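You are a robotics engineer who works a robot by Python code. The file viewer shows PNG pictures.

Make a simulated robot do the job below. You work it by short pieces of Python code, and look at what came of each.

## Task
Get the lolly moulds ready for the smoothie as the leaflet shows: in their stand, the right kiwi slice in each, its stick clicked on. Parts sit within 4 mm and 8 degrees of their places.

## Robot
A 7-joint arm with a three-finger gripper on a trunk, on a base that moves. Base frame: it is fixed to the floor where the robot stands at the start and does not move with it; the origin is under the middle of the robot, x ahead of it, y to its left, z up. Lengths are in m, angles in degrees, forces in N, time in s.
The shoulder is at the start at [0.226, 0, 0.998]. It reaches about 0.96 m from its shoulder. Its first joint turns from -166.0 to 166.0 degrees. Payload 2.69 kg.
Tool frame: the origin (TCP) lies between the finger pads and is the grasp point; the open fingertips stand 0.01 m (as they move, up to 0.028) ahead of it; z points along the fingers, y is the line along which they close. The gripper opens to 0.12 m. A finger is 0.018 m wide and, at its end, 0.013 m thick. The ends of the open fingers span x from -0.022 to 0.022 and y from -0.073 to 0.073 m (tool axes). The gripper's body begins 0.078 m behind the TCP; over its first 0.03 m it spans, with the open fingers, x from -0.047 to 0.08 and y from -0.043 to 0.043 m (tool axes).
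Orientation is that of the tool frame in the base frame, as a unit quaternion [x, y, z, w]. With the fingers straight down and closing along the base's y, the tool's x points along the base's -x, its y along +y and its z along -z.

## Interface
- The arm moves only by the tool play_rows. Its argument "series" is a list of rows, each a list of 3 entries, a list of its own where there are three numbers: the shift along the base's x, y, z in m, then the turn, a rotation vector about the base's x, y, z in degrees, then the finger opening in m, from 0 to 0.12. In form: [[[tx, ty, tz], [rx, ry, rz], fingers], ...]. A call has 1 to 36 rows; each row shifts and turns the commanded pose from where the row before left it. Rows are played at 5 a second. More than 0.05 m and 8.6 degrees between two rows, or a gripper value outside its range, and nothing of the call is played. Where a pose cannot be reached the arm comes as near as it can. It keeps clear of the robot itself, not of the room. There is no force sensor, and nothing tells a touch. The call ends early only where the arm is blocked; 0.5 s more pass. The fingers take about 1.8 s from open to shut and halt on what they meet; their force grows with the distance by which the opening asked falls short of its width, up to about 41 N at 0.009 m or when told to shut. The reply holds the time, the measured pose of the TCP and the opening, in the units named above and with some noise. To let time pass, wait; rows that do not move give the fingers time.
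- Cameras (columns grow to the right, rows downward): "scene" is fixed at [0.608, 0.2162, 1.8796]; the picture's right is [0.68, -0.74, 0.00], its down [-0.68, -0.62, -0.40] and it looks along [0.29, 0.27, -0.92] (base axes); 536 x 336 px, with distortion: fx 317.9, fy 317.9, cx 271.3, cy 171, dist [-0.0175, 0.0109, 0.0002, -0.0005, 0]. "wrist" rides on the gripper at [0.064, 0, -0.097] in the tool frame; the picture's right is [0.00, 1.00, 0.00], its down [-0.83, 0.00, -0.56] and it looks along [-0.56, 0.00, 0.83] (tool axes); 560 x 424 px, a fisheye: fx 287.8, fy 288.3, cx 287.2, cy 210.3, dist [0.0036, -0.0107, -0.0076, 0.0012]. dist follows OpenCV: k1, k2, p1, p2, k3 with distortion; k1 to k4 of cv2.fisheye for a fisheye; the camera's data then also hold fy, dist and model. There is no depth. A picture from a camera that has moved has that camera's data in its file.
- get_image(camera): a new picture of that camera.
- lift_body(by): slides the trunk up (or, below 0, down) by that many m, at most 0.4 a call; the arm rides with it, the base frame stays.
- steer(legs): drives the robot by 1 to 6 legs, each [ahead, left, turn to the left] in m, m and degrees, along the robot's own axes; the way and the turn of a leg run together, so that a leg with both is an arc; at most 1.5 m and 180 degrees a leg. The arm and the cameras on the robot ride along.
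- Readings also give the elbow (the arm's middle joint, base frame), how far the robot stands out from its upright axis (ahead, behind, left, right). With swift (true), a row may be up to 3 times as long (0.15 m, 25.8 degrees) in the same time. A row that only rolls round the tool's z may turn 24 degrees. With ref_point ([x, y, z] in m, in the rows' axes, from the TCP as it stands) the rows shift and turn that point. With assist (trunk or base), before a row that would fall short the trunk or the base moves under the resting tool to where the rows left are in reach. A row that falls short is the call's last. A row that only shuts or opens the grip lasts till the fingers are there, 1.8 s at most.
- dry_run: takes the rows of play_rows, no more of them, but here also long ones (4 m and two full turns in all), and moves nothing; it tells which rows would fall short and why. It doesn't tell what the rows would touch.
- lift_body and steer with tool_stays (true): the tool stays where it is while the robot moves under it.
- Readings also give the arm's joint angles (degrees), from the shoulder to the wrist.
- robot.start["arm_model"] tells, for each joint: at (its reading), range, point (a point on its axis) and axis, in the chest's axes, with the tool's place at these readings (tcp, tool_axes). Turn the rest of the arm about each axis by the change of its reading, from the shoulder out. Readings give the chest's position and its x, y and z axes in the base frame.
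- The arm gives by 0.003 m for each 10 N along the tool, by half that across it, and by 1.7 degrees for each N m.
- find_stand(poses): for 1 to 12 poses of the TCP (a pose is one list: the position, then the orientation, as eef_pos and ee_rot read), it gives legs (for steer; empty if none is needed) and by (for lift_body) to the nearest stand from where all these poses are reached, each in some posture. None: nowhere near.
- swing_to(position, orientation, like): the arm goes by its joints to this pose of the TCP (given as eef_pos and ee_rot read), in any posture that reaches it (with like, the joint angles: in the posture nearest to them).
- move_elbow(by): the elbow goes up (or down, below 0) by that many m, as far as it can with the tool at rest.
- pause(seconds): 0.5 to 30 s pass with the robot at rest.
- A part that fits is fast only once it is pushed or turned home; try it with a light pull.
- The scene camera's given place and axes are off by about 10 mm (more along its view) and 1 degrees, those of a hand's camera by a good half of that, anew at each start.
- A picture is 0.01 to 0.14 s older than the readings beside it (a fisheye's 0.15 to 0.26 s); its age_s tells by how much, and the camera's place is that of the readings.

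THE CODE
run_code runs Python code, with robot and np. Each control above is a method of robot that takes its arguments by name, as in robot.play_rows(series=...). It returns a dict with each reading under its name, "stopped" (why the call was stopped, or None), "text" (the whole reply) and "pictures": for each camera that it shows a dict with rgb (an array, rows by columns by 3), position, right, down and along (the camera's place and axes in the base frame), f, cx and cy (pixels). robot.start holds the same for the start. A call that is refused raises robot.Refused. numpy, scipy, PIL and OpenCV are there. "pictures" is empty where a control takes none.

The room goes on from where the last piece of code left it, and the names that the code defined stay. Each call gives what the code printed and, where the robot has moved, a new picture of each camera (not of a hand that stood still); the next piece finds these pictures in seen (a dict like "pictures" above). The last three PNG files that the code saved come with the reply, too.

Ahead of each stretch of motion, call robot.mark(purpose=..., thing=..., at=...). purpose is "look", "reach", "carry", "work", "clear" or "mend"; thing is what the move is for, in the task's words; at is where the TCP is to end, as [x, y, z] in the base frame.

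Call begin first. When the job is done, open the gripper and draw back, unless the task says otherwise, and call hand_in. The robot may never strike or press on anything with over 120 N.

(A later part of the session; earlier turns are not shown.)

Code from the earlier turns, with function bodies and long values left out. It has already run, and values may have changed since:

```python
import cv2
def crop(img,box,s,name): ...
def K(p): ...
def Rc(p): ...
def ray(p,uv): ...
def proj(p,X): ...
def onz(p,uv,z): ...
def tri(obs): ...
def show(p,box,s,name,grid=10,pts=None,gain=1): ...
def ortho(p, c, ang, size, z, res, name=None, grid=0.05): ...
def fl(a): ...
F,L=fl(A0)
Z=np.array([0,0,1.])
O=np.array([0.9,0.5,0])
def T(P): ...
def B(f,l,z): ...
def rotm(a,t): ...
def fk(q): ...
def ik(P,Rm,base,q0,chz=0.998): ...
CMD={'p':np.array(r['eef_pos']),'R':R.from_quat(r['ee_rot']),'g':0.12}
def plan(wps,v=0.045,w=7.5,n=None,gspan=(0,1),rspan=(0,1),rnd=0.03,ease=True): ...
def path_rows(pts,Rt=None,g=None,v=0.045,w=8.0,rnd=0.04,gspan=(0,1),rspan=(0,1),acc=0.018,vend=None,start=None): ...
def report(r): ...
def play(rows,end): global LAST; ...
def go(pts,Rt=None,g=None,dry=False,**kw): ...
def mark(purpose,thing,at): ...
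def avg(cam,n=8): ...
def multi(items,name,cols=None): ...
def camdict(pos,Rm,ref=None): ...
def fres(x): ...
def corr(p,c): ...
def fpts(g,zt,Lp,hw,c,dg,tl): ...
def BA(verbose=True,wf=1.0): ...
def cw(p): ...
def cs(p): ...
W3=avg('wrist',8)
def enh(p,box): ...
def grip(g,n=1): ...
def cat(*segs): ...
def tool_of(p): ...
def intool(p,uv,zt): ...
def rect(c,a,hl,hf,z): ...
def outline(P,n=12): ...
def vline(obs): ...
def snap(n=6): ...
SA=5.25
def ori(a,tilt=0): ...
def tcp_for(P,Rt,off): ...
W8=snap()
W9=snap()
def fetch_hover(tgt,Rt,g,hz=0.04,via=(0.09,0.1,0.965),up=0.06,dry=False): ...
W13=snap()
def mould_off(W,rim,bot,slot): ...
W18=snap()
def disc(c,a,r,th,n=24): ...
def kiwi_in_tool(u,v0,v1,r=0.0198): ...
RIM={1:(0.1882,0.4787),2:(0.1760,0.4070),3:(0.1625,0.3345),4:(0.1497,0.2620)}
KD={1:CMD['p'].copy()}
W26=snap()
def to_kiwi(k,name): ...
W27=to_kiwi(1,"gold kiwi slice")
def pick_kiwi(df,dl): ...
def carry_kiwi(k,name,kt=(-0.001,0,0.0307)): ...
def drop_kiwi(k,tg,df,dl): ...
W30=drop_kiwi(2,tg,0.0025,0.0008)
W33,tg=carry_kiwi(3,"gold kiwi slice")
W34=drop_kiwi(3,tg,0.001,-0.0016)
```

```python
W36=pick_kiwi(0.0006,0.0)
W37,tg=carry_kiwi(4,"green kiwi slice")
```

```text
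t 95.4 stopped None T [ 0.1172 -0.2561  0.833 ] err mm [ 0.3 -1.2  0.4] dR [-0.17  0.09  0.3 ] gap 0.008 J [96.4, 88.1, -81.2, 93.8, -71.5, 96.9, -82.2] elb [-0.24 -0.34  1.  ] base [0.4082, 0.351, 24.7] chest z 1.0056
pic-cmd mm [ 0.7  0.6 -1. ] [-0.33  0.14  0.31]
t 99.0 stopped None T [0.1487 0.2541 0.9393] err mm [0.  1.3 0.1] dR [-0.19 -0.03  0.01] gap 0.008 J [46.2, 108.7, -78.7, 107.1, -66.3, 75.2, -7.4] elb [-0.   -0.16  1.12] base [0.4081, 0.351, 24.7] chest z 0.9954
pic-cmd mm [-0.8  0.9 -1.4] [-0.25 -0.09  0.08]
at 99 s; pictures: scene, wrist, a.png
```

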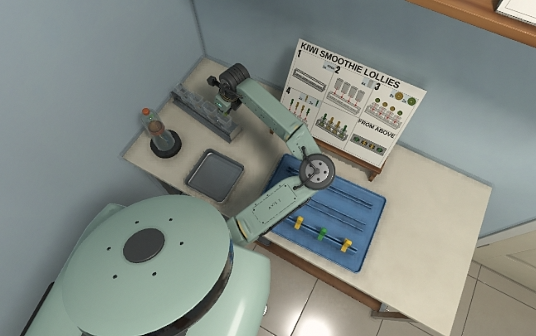

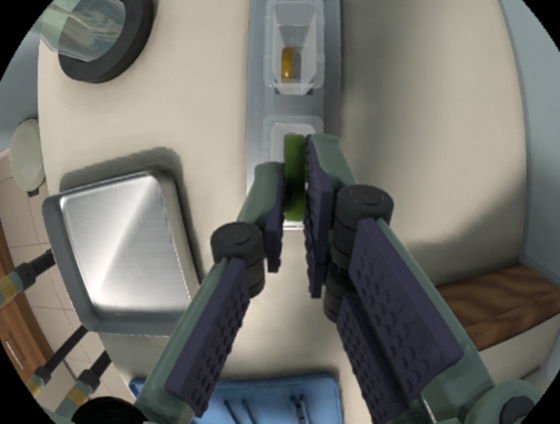

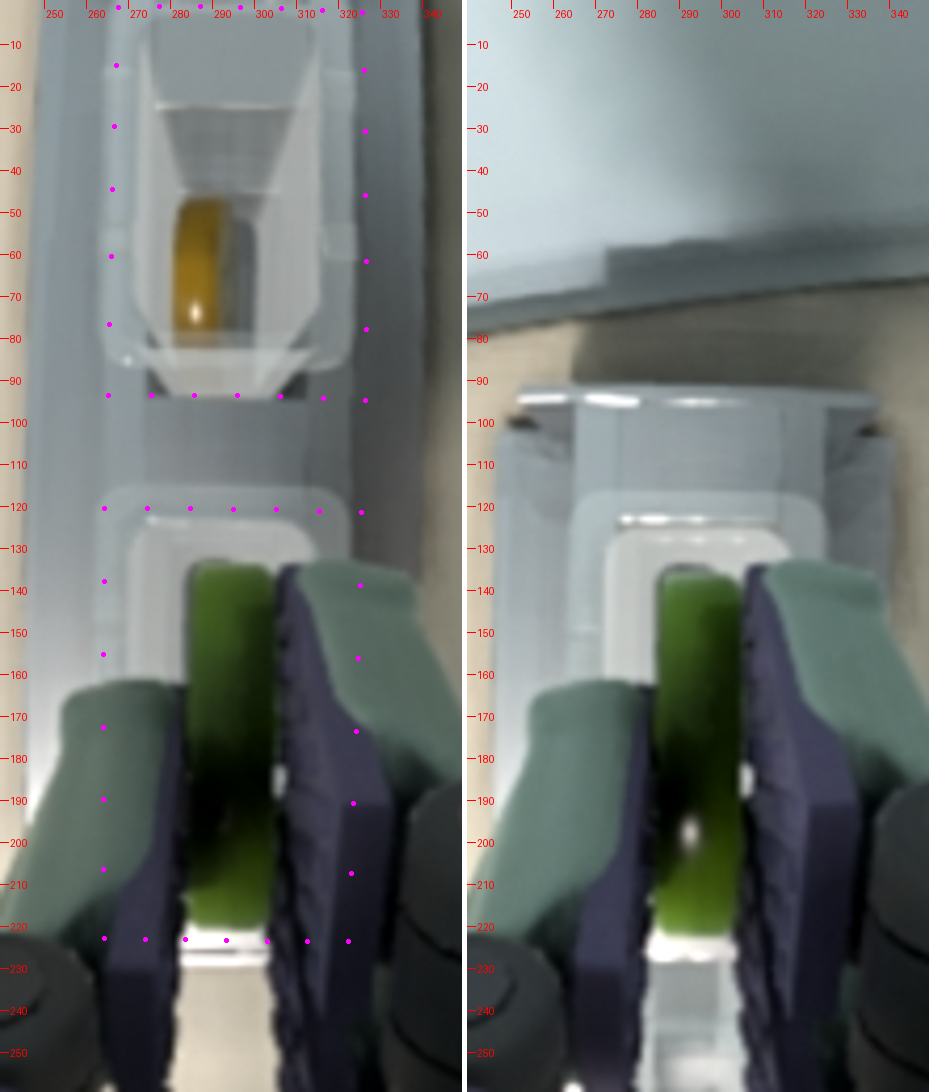

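```python
W38=drop_kiwi(4,tg,-0.0006,0.0012)
multi([(W9,(45,155,175,240),8,{'grid':10})],'a.png')
multi([(W9,(80,285,165,380),6,{'grid':10}),(W27,(0,270,85,350),6,{'grid':10})],'c.png')
```

```text
t 100.3 stopped None T [0.1463 0.2531 0.9181] err mm [-1.8 -0.9  0.9] dR [-0.19 -0.03  0.01] gap 0.0276 J [46.4, 107.3, -80.7, 108.8, -68.3, 73.1, -6.7] elb [ 0.   -0.16  1.11] base [0.4081, 0.351, 24.7] chest z 0.9954
pic-cmd mm [ 0.6 -0.6 -0.4] [-0.16 -0.12  0.06]
at 100 s; pictures: scene, wrist, b.png, a.png, c.png
```

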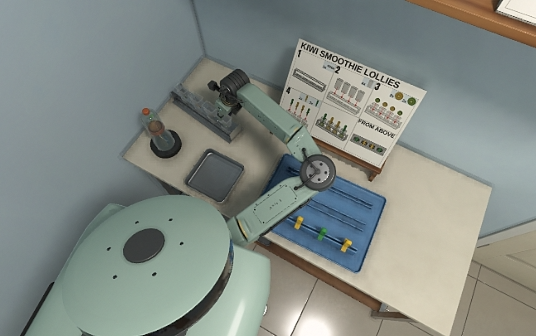

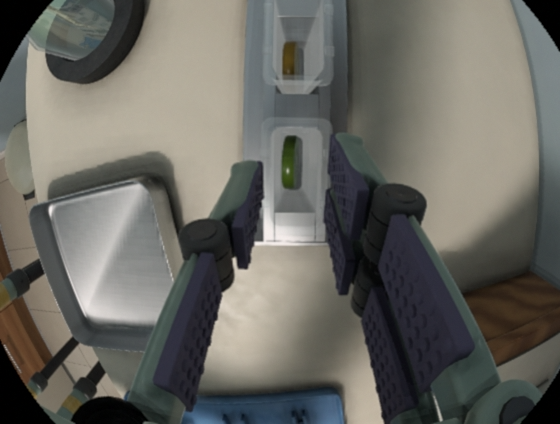

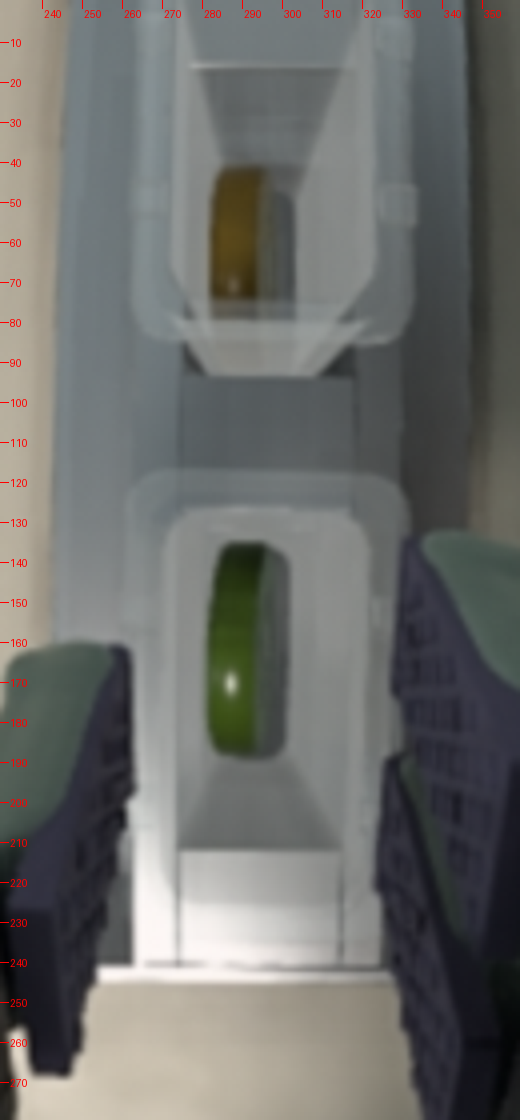

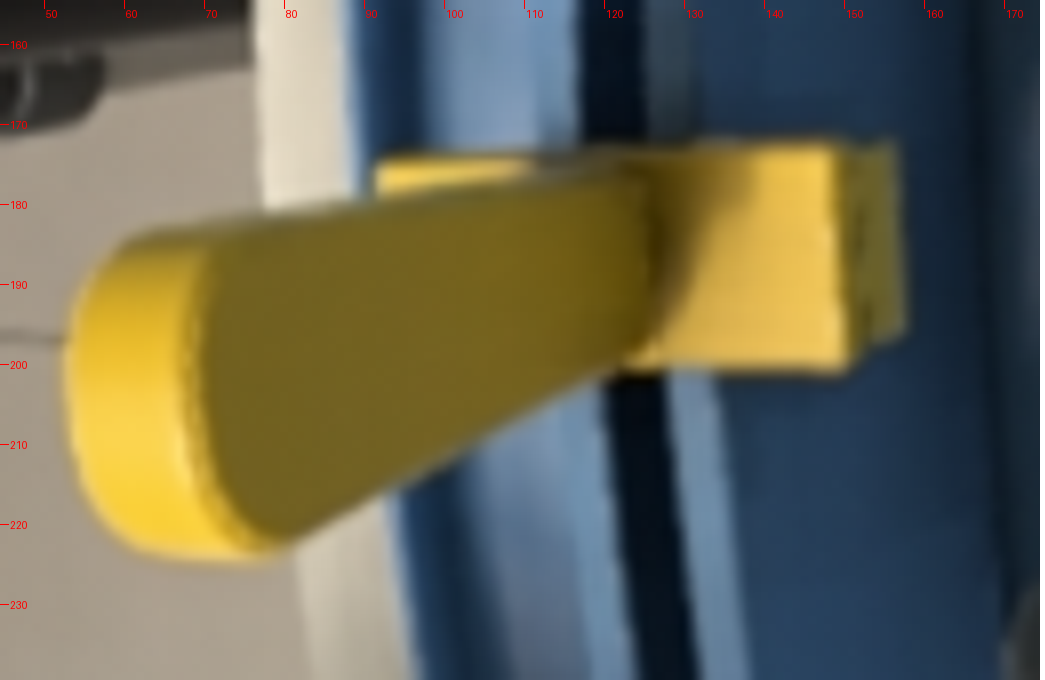

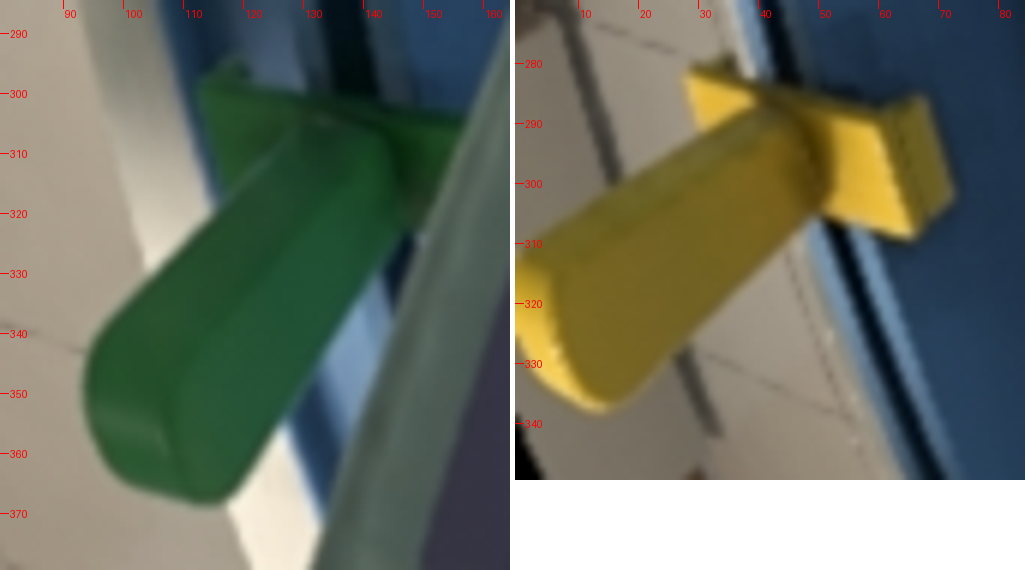

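```python
def stick_pts(C,Rm,hb=0.0215,wb=0.0085,hh=0.0525,hw=0.0095,ht=0.005,lug=0.010):
    # C: centre of the bar's top face; Rm columns: f,l,up
    P=[]
    for sf in (-1,1):
        for sl in (-1,1): P+=[(sf*hb,sl*wb,0),(sf*hb,sl*wb,-lug)]
        for a in np.linspace(0,np.pi,9): P.append((sf*ht,hw*np.cos(a),hh-hw+hw*np.sin(a)))
        for sl in (-1,1): P+=[(sf*ht,sl*hw,0.02)]
    return C+np.array(P)@Rm.T
def Rz(a): f,l=fl(a); return np.array([f,l,Z]).T
ST={1:(-0.0708,-0.0790,0.834),2:(-0.0687,-0.1635,0.834),3:(-0.0666,-0.248,0.834),4:(-0.0645,-0.3325,0.834)}
items=[]
for W,k in ((W3,1),(W8,2),(W9,2),(W13,3),(W18,4),(W9,3)):
    cam=cw(W); uv=proj(cam,stick_pts(B(*ST[k]),Rz(16.4))); lo=uv.min(0).astype(int)-8; hi=uv.max(0).astype(int)+8
    items.append((W,(lo[0],lo[1],hi[0],hi[1]),4.5,{'grid':10,'pts':uv}))
multi(items[:3],'a.png'); multi(items[3:],'b.png')
```

```text
at 100 s; pictures: a.png, b.png
```

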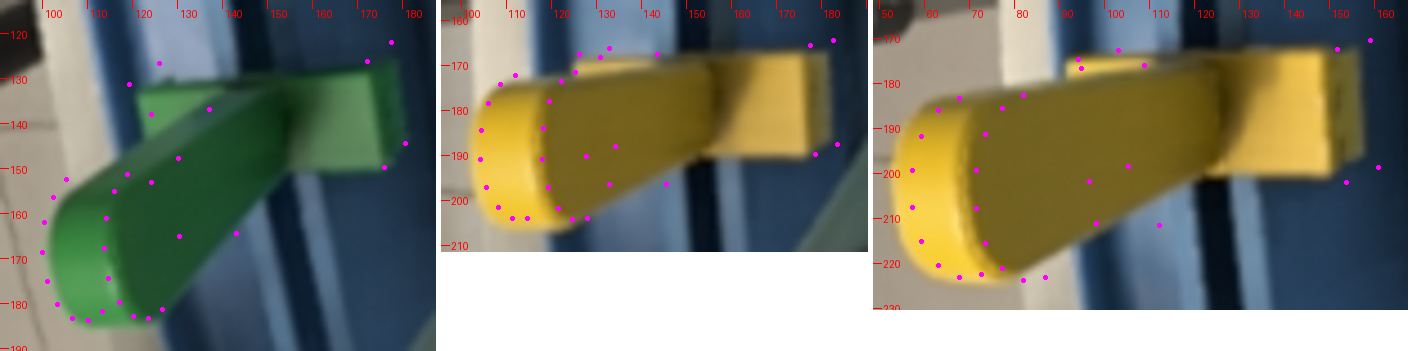

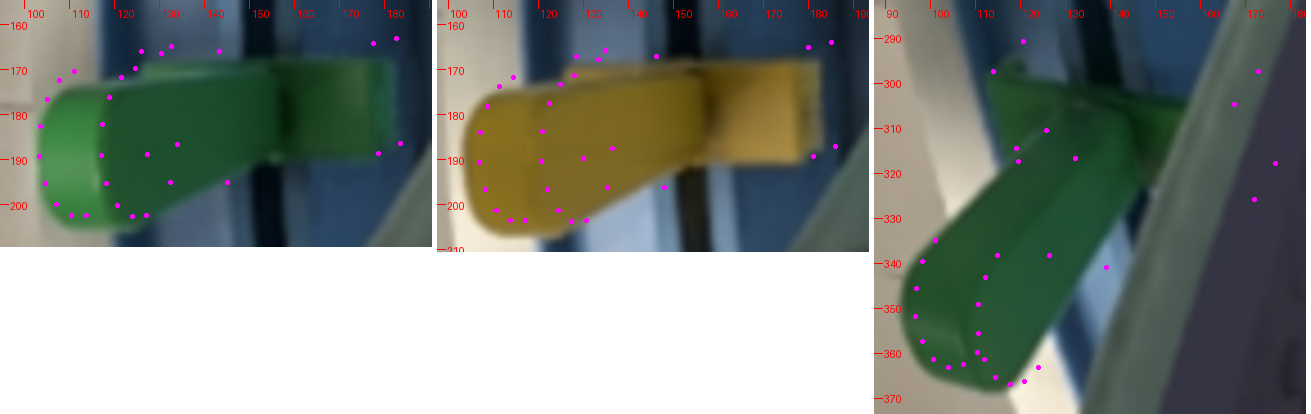

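```python
def stick_pts(C,Rm,hb=0.021,wb=0.008,hh=0.053,hw=0.0098,ht=0.005,lug=0.010):
    P=[]
    for sf in (-1,1):
        for sl in (-1,1): P+=[(sf*hb,sl*wb,0),(sf*hb,sl*wb,-lug)]
        for a in np.linspace(0,np.pi,9): P.append((sf*ht,hw*np.cos(a),hh-hw+hw*np.sin(a)))
    return C+np.array(P)@Rm.T
ST={1:(-0.0712,-0.0797,0.834),2:(-0.0694,-0.1642,0.834),3:(-0.0673,-0.2490,0.834),4:(-0.0654,-0.3335,0.834)}
def stick_tcp(C,Rm): return tcp_for(C+Z*0.031,Rm,[0,0,0.012])
Rt15=ori(16.4,15); Rs15=ori(SA,15)
tgt=stick_tcp(B(*ST[1]),Rt15); print(T(tgt))
p0=T(CMD['p'])
pts=[B(p0[0]-0.01,p0[1]-0.015,0.95),tgt+Z*0.08+L*0.03+F*0.02,tgt+Z*0.05]
go(pts,Rt15,0.036,rspan=(0.1,0.9),gspan=(0.2,0.9),rnd=[0.025,0.05],dry=True)
mark("reach","green stick",tgt)
go(pts,Rt15,0.036,rspan=(0.1,0.9),gspan=(0.2,0.9),rnd=[0.025,0.05])
W39=snap(); cam=cw(W39)
multi([(W39,(235,110,355,230),8,{'grid':10,'pts':proj(cam,stick_pts(B(*ST[1]),Rz(16.4)))})],'a.png')
```

```text
[-0.07112412 -0.0828049   0.87659111]
12 every row is in reach
t 103.2 stopped None T [-0.0728 -0.082   0.9269] err mm [-1.7  0.8  0.3] dR [-0.13  0.    0.26] gap 0.0367 J [112.7, 90.8, -58.9, 139.9, -53.1, 98.9, -47.7] elb [-0.34 -0.34  1.02] base [0.4082, 0.351, 24.7] chest z 0.9997
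pic-cmd mm [-0.2  1.1  0.1] [-0.05 -0.08  0.3 ]
at 103 s; pictures: scene, wrist, a.png
```

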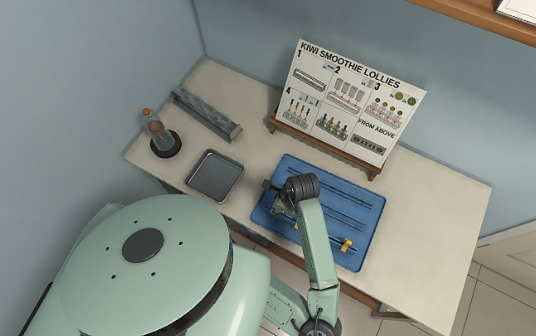

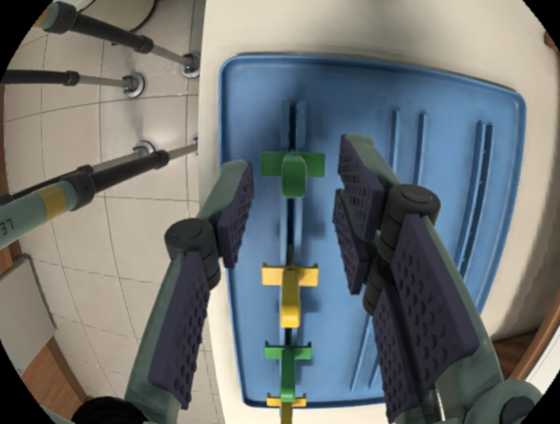

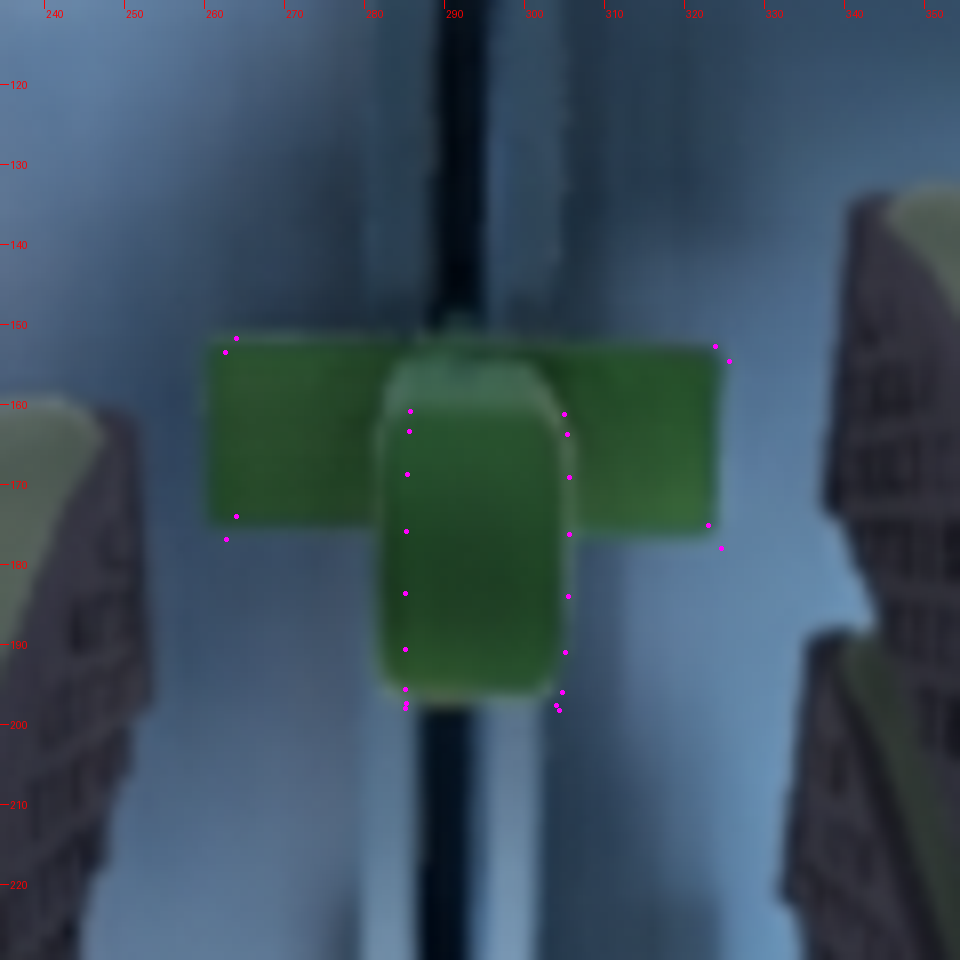

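```python
multi([(W39,(250,250,335,424),6.3,{'grid':10,'gain':1.3})],'b.png')
tgt=CMD['p']+B(-0.0005,0.0002,-0.05)-O
play(*cat(([tgt],dict(g=0.026,acc=0.012,vend=0.008)),('g',0.003)))
W40=snap(); cam=cw(W40)
multi([(W40,(235,110,355,300),5.5,{'grid':10,'gain':1.5,'pts':proj(cam,stick_pts(B(-0.0722,-0.079,0.834),Rz(16.4),hb=0.0215,ht=0.006))})],'a.png')
```

```text
t 105.2 stopped None T [-0.0721 -0.0831  0.8766] err mm [-0.4 -0.5  0. ] dR [-0.06  0.09  0.27] gap 0.0121 J [114.4, 88.3, -65.4, 142.7, -59.2, 96.6, -49.3] elb [-0.36 -0.34  0.99] base [0.4081, 0.351, 24.7] chest z 0.991
pic-cmd mm [-0.  -1.2 -0. ] [-0.08  0.03  0.33]
at 105 s; pictures: scene, wrist, b.png, a.png
```

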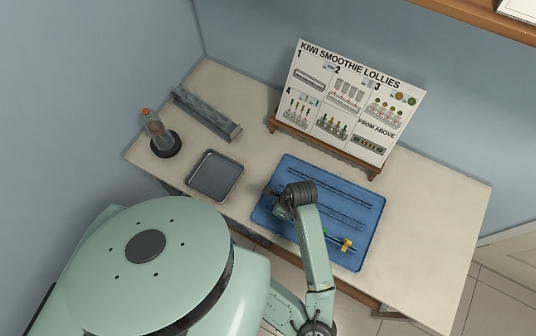

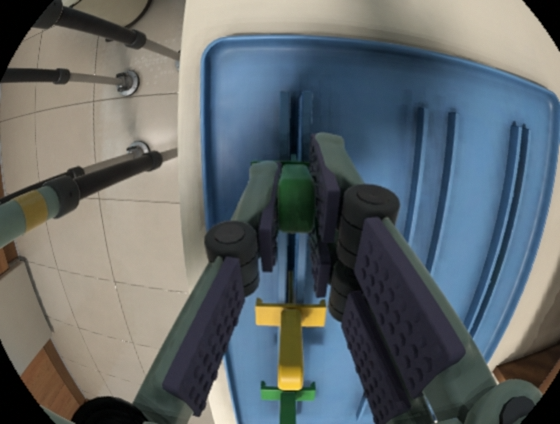

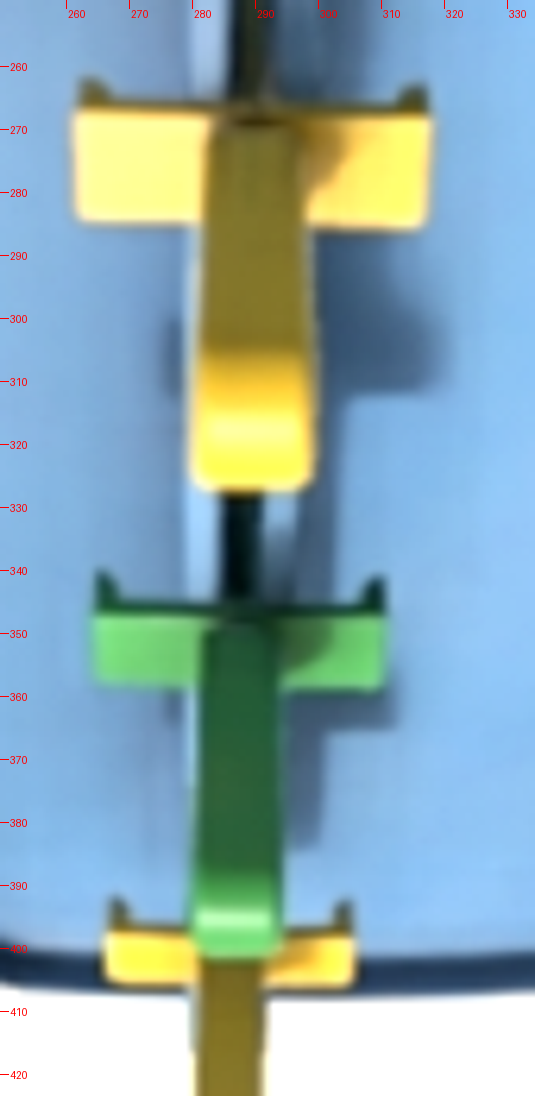

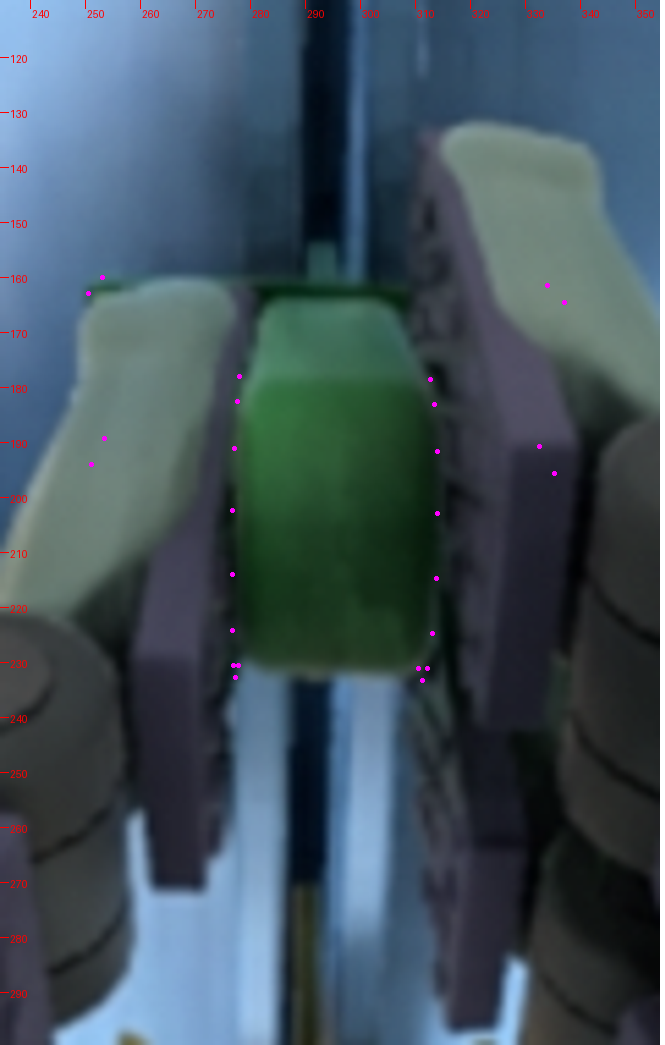

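```python
for W,k,uv in ((W26,1,[(293,115.5),(291,233)]),(W30,2,[(290,116),(288.5,234)]),(W34,3,[(294,115.5),(292,233)]),(W38,4,[(296,116.7),(294,234)])):
    print(k,T(onz(cw(W),uv,0.878)).mean(0).round(4))
RIM={1:(0.1880,0.4800),2:(0.1768,0.4078),3:(0.1632,0.3352),4:(0.1495,0.2630)}
t,Rt_=tool_of(W40); Ct=Rt_.T@(B(-0.0722,-0.079,0.834)-t); Ct[1]=0; print(Ct)
tg=tcp_for(B(*RIM[1],0.881),Rs15,Ct); print(T(tg))
p0=CMD['p']
pts=[p0+Z*0.085,B(0.08,0.17,0.99),tg+Z*0.068,tg+Z*0.020]
go(pts,Rs15,rspan=(0.15,0.85),acc=0.012,vend=0.008,rnd=[0.025,0.1,0.02],dry=True)
mark("carry","green stick",tg)
go(pts,Rs15,rspan=(0.15,0.85),acc=0.012,vend=0.008,rnd=[0.025,0.1,0.02])
W41=snap(); cam=cw(W41)
pp=np.concatenate([outline(rect(RIM[j],SA,0.0294,0.017,0.878),6) for j in (1,2)])
b1=(235,85,355,300)
multi([(enh(W41,b1),b1,5,{'grid':10,'pts':proj(cam,pp)}),(W40,b1,5,{'grid':10,'gain':1.5})],'a.png')
```

```text
1 [0.187  0.4804 0.878 ]
2 [0.1766 0.4086 0.878 ]
3 [0.163  0.3354 0.878 ]
4 [0.1497 0.2626 0.878 ]
[-0.00695556  0.          0.0422171 ]
[0.18728737 0.47585275 0.92357882]
21 every row is in reach
t 109.8 stopped None T [0.1862 0.4752 0.9441] err mm [-1.1 -0.7  0.5] dR [-0.1  -0.16  0.29] gap 0.0121 J [4.0, 107.5, -87.5, 67.0, -73.2, 84.1, -6.4] elb [0.05 0.09 1.11] base [0.4082, 0.351, 24.7] chest z 0.9963
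pic-cmd mm [ 0.4  0.6 -0.2] [-0.04 -0.12  0.31]
at 110 s; pictures: scene, wrist, a.png
```

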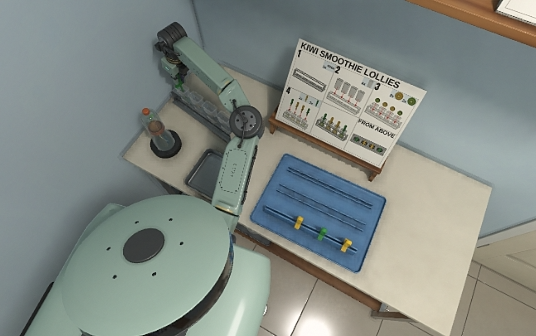

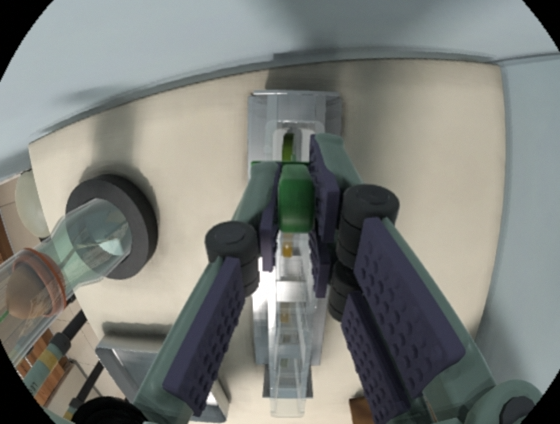

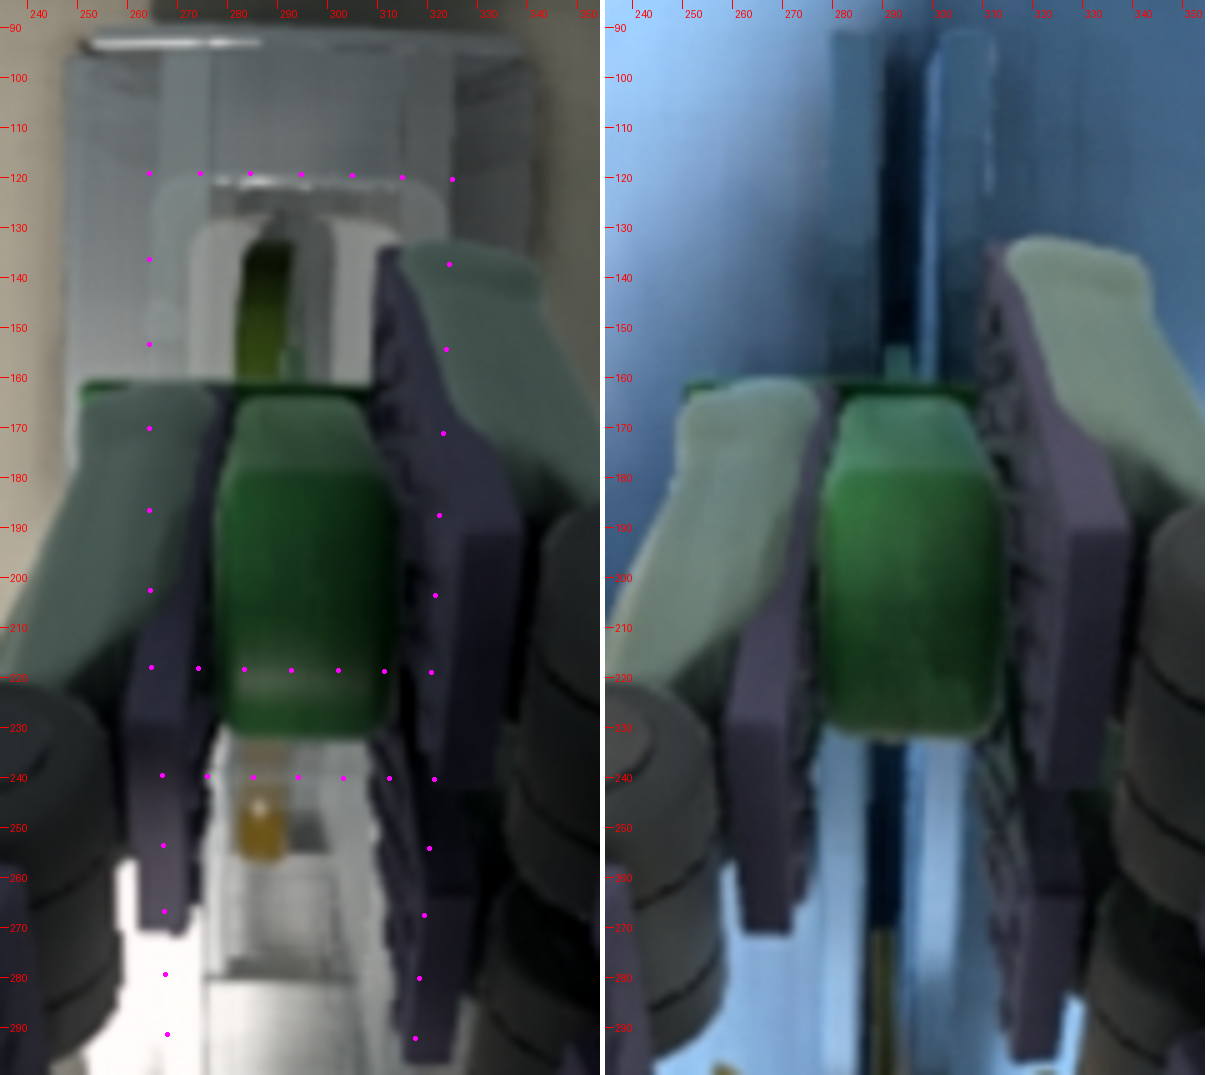

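```python
print(intool(W41,[(293,153.5)],0.085).round(4),intool(W41,[(250,161),(295,161)],0.044).round(4))
mark("work","green stick",tg)
go([tg+B(-0.0001,-0.0003,0)-O],acc=0.006,v=0.007,vend=0.003)
W42=snap(); cam=cw(W42)
pp=np.concatenate([outline(rect(RIM[j],SA,0.0294,0.017,0.878),6) for j in (1,2)])
b1=(235,85,355,300)
multi([(enh(W42,b1),b1,5,{'grid':10,'pts':proj(cam,pp)}),(enh(W41,b1),b1,5,{'grid':10})],'a.png')
```

```text
[[-0.0105 -0.0003  0.085 ]] [[ 0.002  -0.0219  0.044 ]
 [ 0.0022  0.0003  0.044 ]]
t 111.0 stopped None T [0.186  0.4754 0.9266] err mm [-1.2 -0.2  3. ] dR [ 0.06 -0.18  0.45] gap 0.0121 J [4.5, 106.3, -88.2, 68.5, -74.1, 82.5, -5.9] elb [0.05 0.08 1.1 ] base [0.4082, 0.351, 24.7] chest z 0.9964
pic-cmd mm [0.5 0.4 3.8] [ 0.13 -0.19  0.48]
at 111 s; pictures: scene, wrist, a.png
```

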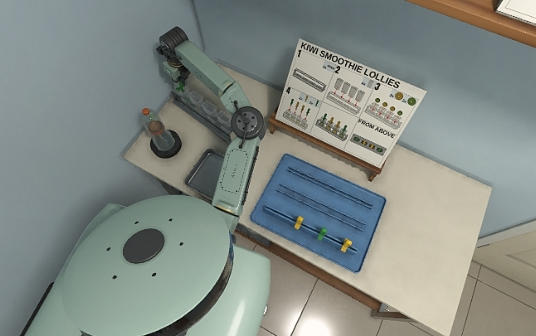

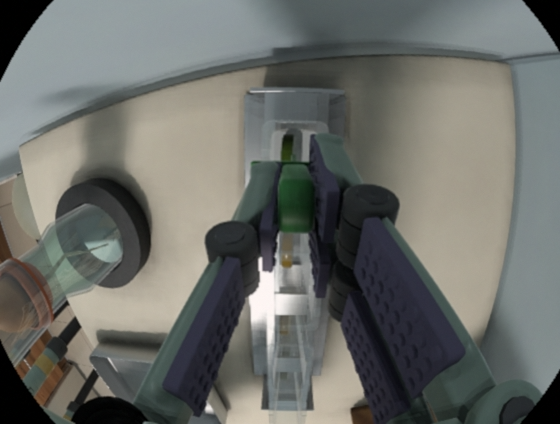

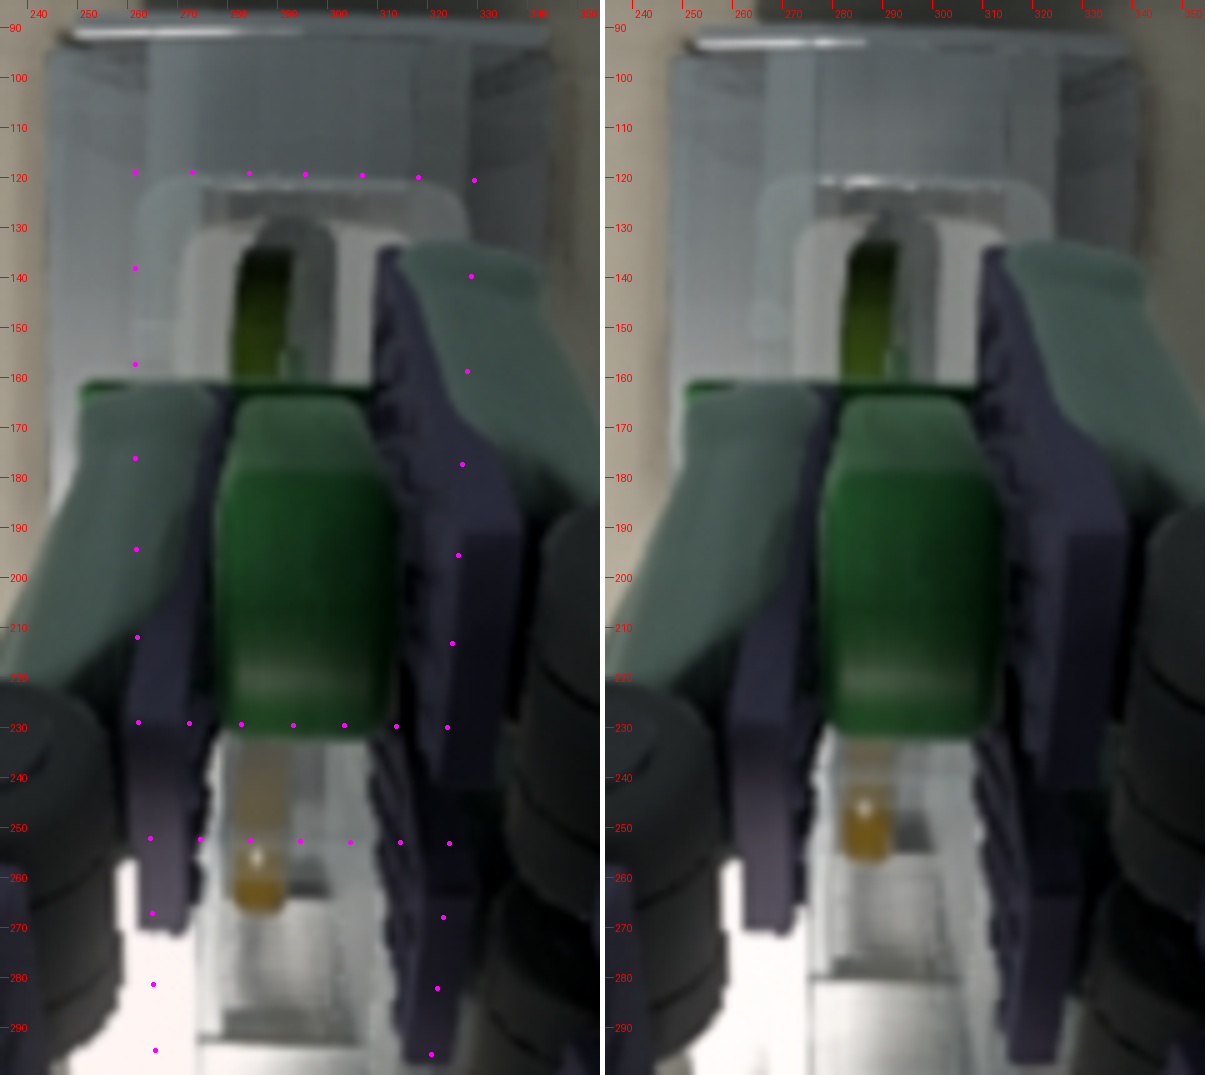

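```python
go([CMD['p']-Z*0.004],acc=0.002,v=0.002,vend=0.002)
W43=snap(); cam=cw(W43)
multi([(enh(W42,b1),b1,5,{'grid':10}),(enh(W43,b1),b1,5,{'grid':10})],'a.png')
def flow(A,Bb,box,mode=cv2.MOTION_AFFINE):
    a=cv2.cvtColor(A['rgbf'].astype(np.float32),cv2.COLOR_RGB2GRAY); b=cv2.cvtColor(Bb['rgbf'].astype(np.float32),cv2.COLOR_RGB2GRAY)
    t=a[box[1]:box[3],box[0]:box[2]]; w=np.array([[1,0,box[0]],[0,1,box[1]]],np.float32)
    cc,w=cv2.findTransformECC(t,b,w,mode,(3,200,1e-6),None,1)
    c=np.array([(box[2]-box[0])/2,(box[3]-box[1])/2,1]); return round(cc,3),(w@c-c[:2]-box[:2]).round(2),w[:,:2].round(4).tolist()
for bx in ((240,84,345,112),(272,265,312,330),(255,350,325,415),(60,180,150,290)): print(flow(W42,W43,bx,cv2.MOTION_TRANSLATION))
```

```text
t 111.9 stopped None T [0.1865 0.4753 0.9242] err mm [-0.7 -0.2  4.6] dR [ 0.15 -0.23  0.28] gap 0.0121 J [4.7, 106.0, -88.4, 68.9, -74.2, 82.2, -5.8] elb [0.05 0.08 1.1 ] base [0.4082, 0.351, 24.7] chest z 0.9964
pic-cmd mm [-0.3  0.5  4.5] [ 0.12 -0.19  0.31]
(0.98, array([-0.21, -0.99]), [[1.0, 0.0], [0.0, 1.0]])
(0.99, array([-0.19,  2.29]), [[1.0, 0.0], [0.0, 1.0]])
(0.993, array([-0.07,  2.41]), [[1.0, 0.0], [0.0, 1.0]])
(0.994, array([-1.38,  0.98]), [[1.0, 0.0], [0.0, 1.0]])
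at 112 s; pictures: scene, wrist, a.png
```

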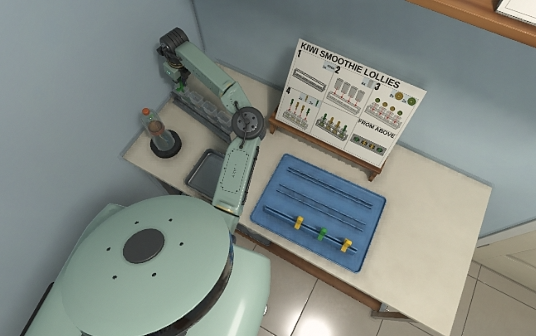

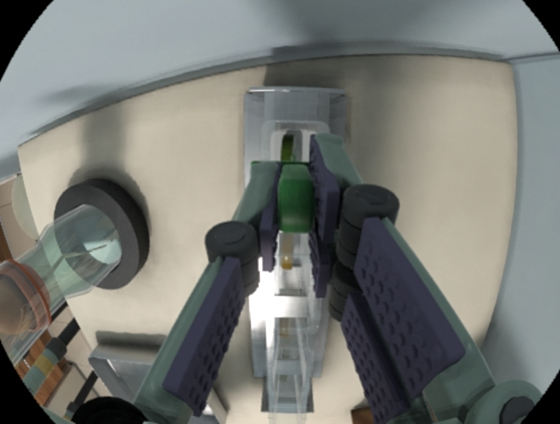

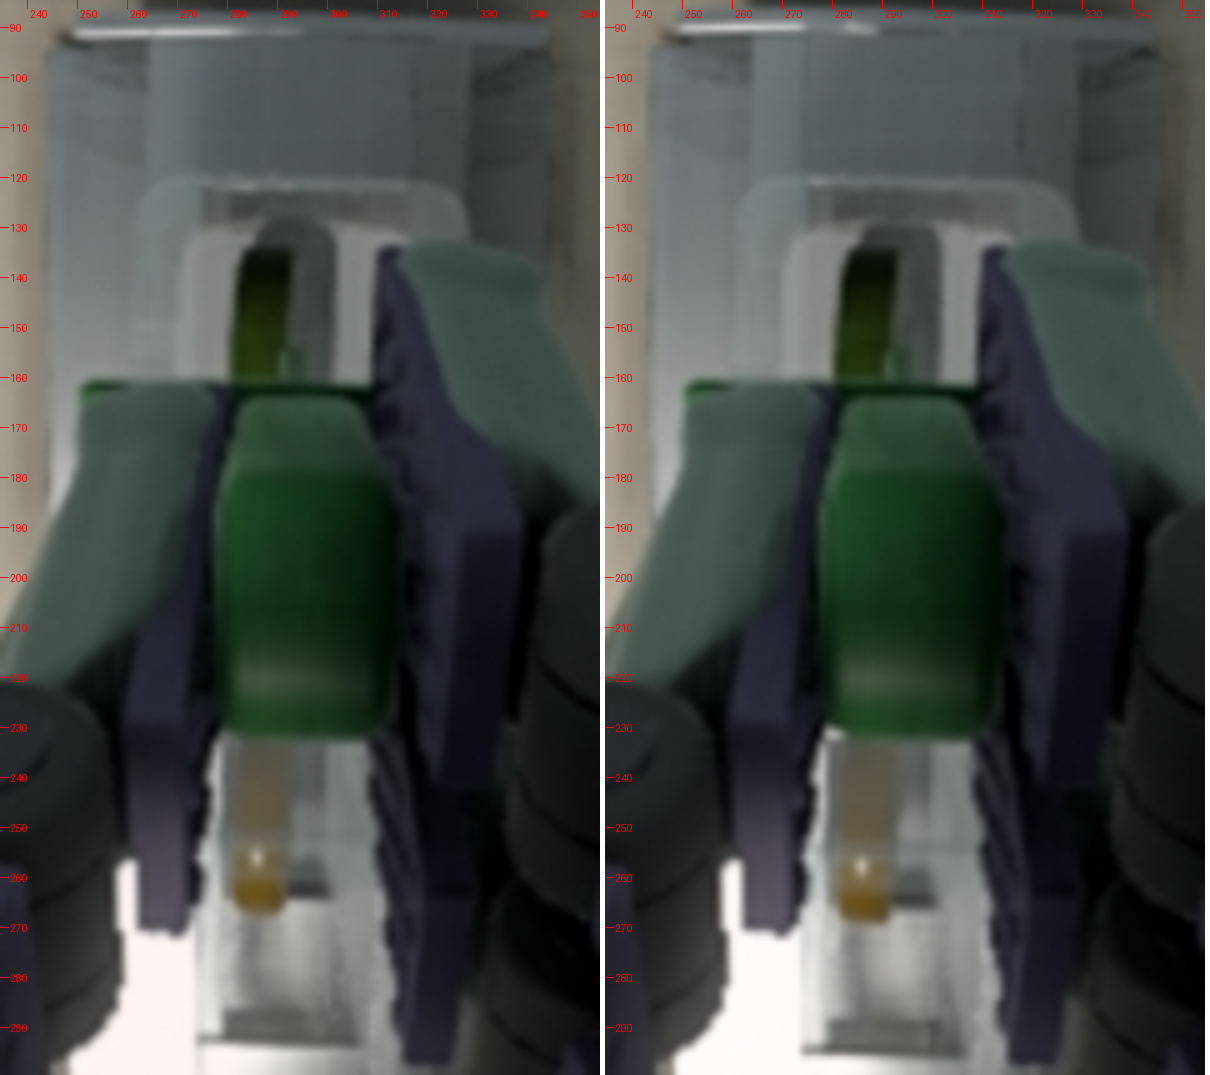

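```python
ZP=CMD['p'].copy()
go([CMD['p']+Z*0.0105],acc=0.004,v=0.004,vend=0.004)
W44=snap(); cam=cw(W44)
b2=(245,85,345,170)
multi([(enh(W43,b2),b2,6.5,{'grid':10}),(enh(W44,b2),b2,6.5,{'grid':10})],'a.png')
for bx in ((240,84,345,112),(272,265,312,330),(255,350,325,415),(60,180,150,290),(280,128,305,152)): print(flow(W43,W44,bx,cv2.MOTION_TRANSLATION))
def prof(W,v0,v1,u0=255,u1=335): return W['rgbf'][v0:v1,u0:u1].mean((0,2))
import matplotlib
matplotlib.use('Agg'); import matplotlib.pyplot as plt
plt.figure(figsize=(12,5))
for W,n in ((W41,'hover'),(W42,'seat'),(W43,'press'),(W44,'pull')): plt.plot(np.arange(255,335),prof(W,127,132),label=n)
plt.legend(); plt.grid(); plt.savefig('b.png'); plt.close()
```

```text
t 112.9 stopped None T [0.1872 0.4754 0.93  ] err mm [ 0.  -0.1 -0.1] dR [-0.04  0.07  0.4 ] gap 0.0121 J [4.5, 106.5, -88.0, 68.1, -73.7, 83.0, -6.2] elb [0.05 0.08 1.1 ] base [0.4081, 0.351, 24.7] chest z 0.9963
pic-cmd mm [ 0.3 -0.5  0.2] [-0.16 -0.09  0.35]
(0.968, array([ 0.7 , -0.01]), [[1.0, 0.0], [0.0, 1.0]])
(0.985, array([ 0.42, -3.55]), [[1.0, 0.0], [0.0, 1.0]])
(0.99, array([ 0.38, -3.81]), [[1.0, 0.0], [0.0, 1.0]])
(0.992, array([ 2.38, -2.27]), [[1.0, 0.0], [0.0, 1.0]])
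(0.989, array([0.02, 0.13]), [[1.0, 0.0], [0.0, 1.0]])
Traceback (most recent call last):
  File "code58", line 9, in <module>
    import matplotlib
ModuleNotFoundError: No module named 'matplotlib'
at 113 s; pictures: scene, wrist, a.png
```

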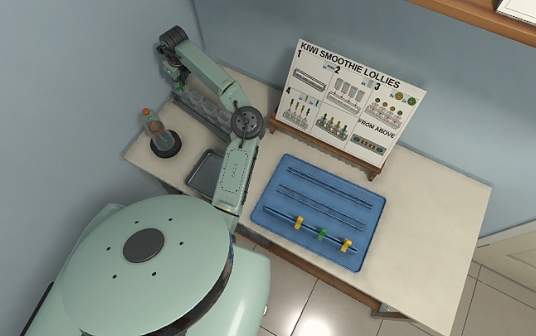

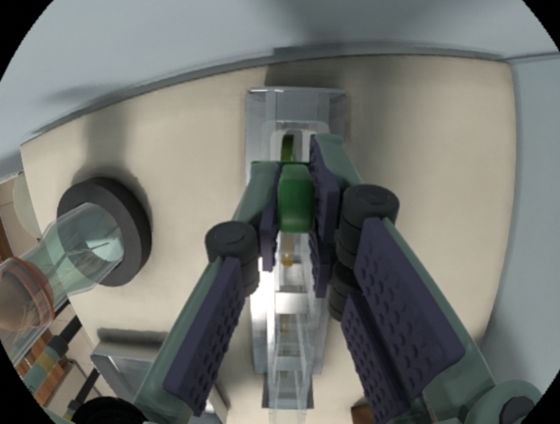

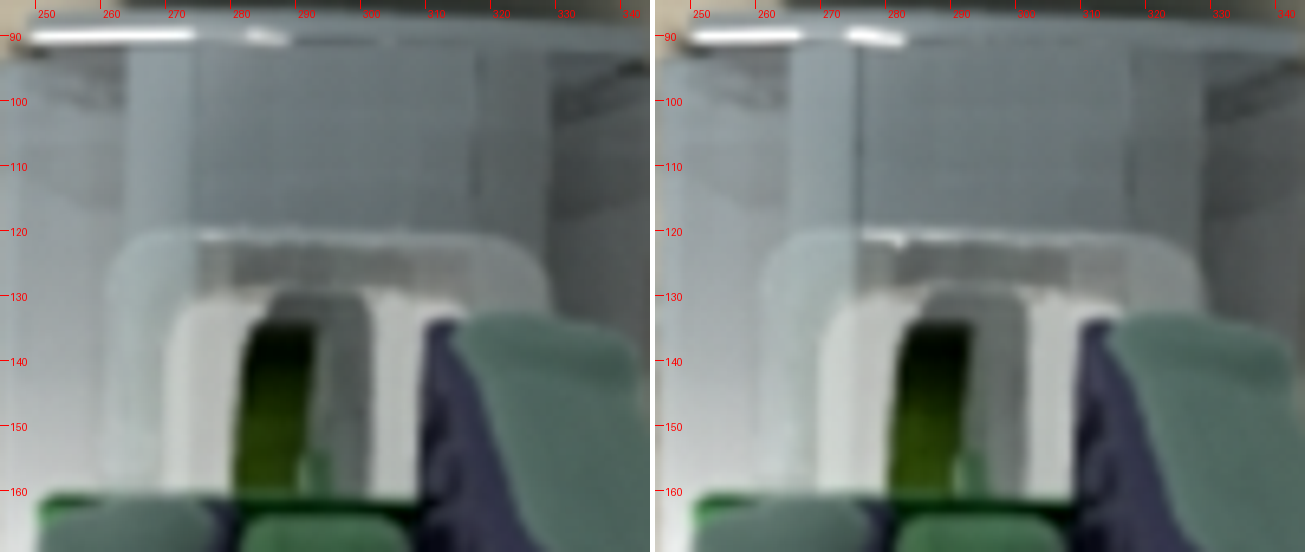

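```python
def edges(W,v0,v1,u0,u1,thr=1.2):
    pr=W['rgbf'][v0:v1,u0:u1].mean((0,2)); g=np.diff(pr); out=[]
    for i in range(1,len(g)-1):
        if abs(g[i])>thr and abs(g[i])>=abs(g[i-1]) and abs(g[i])>abs(g[i+1]):
            a,b,c=abs(g[i-1]),abs(g[i]),abs(g[i+1]); out.append((round(float(u0+i+.5+0.5*(a-c)/(a-2*b+c)),1),round(float(g[i]),1)))
    return out
for W,n in ((W41,'hover'),(W42,'seat'),(W43,'press'),(W44,'pull')):
    print(n,'rim',edges(W,128,132,255,338)); print('   mouth',edges(W,140,150,255,308)); print('   stand',edges(W,104,114,235,355,2.5))
```

```text
hover rim [(257.5, -1.3), (264.8, 4.8), (270.2, -1.5), (274.2, 3.5), (276.5, -4.4), (278.4, 1.6), (281.3, -5.0), (286.7, -16.1), (291.8, 6.5), (296.4, 3.5), (300.8, 13.8), (309.4, -2.4), (312.7, -7.1), (315.4, 2.5), (321.7, 1.3), (324.3, -19.4), (332.8, 1.3)]
   mouth [(260.8, -1.3), (264.3, 3.7), (269.7, -2.9), (272.4, 11.5), (276.1, -4.1), (282.3, -40.2), (292.2, 15.2), (295.6, 6.3), (298.7, -2.7), (301.1, 20.8)]
   stand [(243.5, -4.2), (246.7, -6.5), (266.6, 5.1), (276.4, -7.6), (314.5, -5.9), (325.3, -12.8), (341.4, -3.0), (345.2, 5.7), (347.5, 3.8)]
seat rim [(261.3, 3.4), (268.4, -2.5), (274.6, -5.9), (277.4, 1.8), (280.3, -5.6), (286.9, -11.2), (290.2, -1.9), (297.5, 5.0), (300.5, 12.9), (303.6, 1.7), (305.6, -1.6), (313.9, -3.2), (328.2, -14.7)]
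   mouth [(258.2, -1.9), (260.8, 2.8), (263.8, -1.4), (267.1, -1.7), (270.2, 6.3), (273.7, -4.6), (281.5, -45.5), (292.4, 17.6), (295.5, -2.1), (298.5, -1.8), (301.8, 26.5)]
   stand [(238.6, -5.7), (243.5, -4.1), (263.8, 4.6), (273.7, -3.7), (316.5, -5.0), (328.2, -7.5), (350.2, 4.5)]
press rim [(258.5, -1.4), (260.7, 5.1), (267.6, -3.0), (274.5, -5.7), (277.3, 3.4), (280.3, -7.0), (286.5, -10.1), (290.3, -1.6), (292.7, 1.5), (295.4, 3.7), (300.4, 12.7), (303.4, 3.8), (306.1, -4.4), (308.4, 2.4), (310.5, -1.7), (314.5, -3.6), (317.5, 2.1), (328.9, -13.6), (332.5, 1.4)]
   mouth [(258.2, -2.2), (260.6, 4.7), (266.4, -2.1), (269.8, 10.3), (273.6, -5.0), (281.4, -47.9), (292.4, 20.2), (295.6, -4.0), (301.9, 26.8)]
   stand [(237.5, -3.5), (242.6, -11.8), (247.6, -3.2), (263.9, 4.8), (273.6, -5.4), (316.6, -5.3), (329.3, -7.4), (346.5, 3.4), (351.1, 4.7)]
pull rim [(260.7, 4.3), (267.5, -2.3), (272.4, 2.3), (275.1, -8.2), (277.7, 3.7), (280.7, -5.7), (286.6, -8.6), (289.8, -1.4), (295.1, 2.0), (300.4, 7.5), (304.6, 5.6), (306.5, -3.6), (308.3, 3.3), (310.9, -1.5), (315.3, -3.8), (317.5, 3.8), (328.8, -12.2)]
   mouth [(258.5, -2.0), (260.6, 3.9), (265.6, -2.5), (269.7, 12.0), (274.8, -3.9), (281.4, -47.9), (285.9, -1.2), (292.4, 20.2), (295.3, 3.4), (301.9, 23.8)]
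   stand [(238.8, -4.9), (243.8, -6.4), (248.8, -2.8), (265.2, 4.0), (275.0, -9.9), (316.6, -5.3), (328.7, -6.6), (346.6, 3.5), (350.9, 5.0)]
at 113 s; pictures: none, as the robot has not moved
```

```python
mark("work","green stick",ZP+Z*0.0042)
go([ZP+Z*0.0042],acc=0.004,v=0.004,vend=0.003)
SEAT={1:CMD['p'].copy()}
mark("clear","green stick",CMD['p']+Z*0.06)
grip(0.036)
W45=snap(4)
def to_stick(k,name):
    tgt=stick_tcp(B(*ST[k]),Rt15)+B(-0.0005,0.0002,0)-O
    p0=T(CMD['p'])
    pts=[B(p0[0]-0.002,p0[1]-0.012,0.99),B(0.05,0.12,0.975),tgt+Z*0.08+L*0.03+F*0.02,tgt+Z*0.05]
    kw=dict(rspan=(0.15,0.9),rnd=[0.022,0.1,0.05])
    rows,end=path_rows(pts,Rt15,0.036,**kw); d=robot.dry_run(series=rows)['text']; assert 'every row' in d,d
    mark("reach",name,tgt)
    play(rows,end)
    W=snap(); 
    multi([(W,(245,130,345,215),6.5,{'grid':10}),(W39,(245,130,345,215),6.5,{'grid':10})],'a.png')
    return W
W46=to_stick(2,"yellow stick")
multi([(W45,(225,85,365,300),4.5,{'grid':10})],'b.png')
```

```text
t 113.5 stopped None T [0.1877 0.4754 0.9247] err mm [ 0.6 -0.1  0.9] dR [-0.04  0.07  0.4 ] gap 0.0121 J [4.6, 106.0, -88.3, 68.5, -74.0, 82.5, -6.0] elb [0.05 0.08 1.1 ] base [0.4082, 0.351, 24.7] chest z 0.9963
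t 114.3 stopped None T [0.1877 0.4754 0.9248] err mm [ 0.6 -0.1  1. ] dR [-0.04  0.07  0.4 ] gap 0.0365 J [4.6, 106.0, -88.3, 68.5, -74.0, 82.5, -6.0] elb [0.05 0.08 1.1 ] base [0.4082, 0.351, 24.7] chest z 0.9963
pic-cmd mm [ 0.4  0.3 -0.4] [-0.12 -0.05  0.44]
t 118.7 stopped None T [-0.0702 -0.1669  0.9278] err mm [-0.4  0.2  1.2] dR [-0.22  0.09  0.11] gap 0.0359 J [119.4, 88.8, -63.0, 131.1, -58.2, 104.6, -63.0] elb [-0.39 -0.33  1.02] base [0.4082, 0.351, 24.7] chest z 1.0095
pic-cmd mm [1.3 0.5 2. ] [-0.06 -0.03  0.08]
at 119 s; pictures: scene, wrist, a.png, b.png
```

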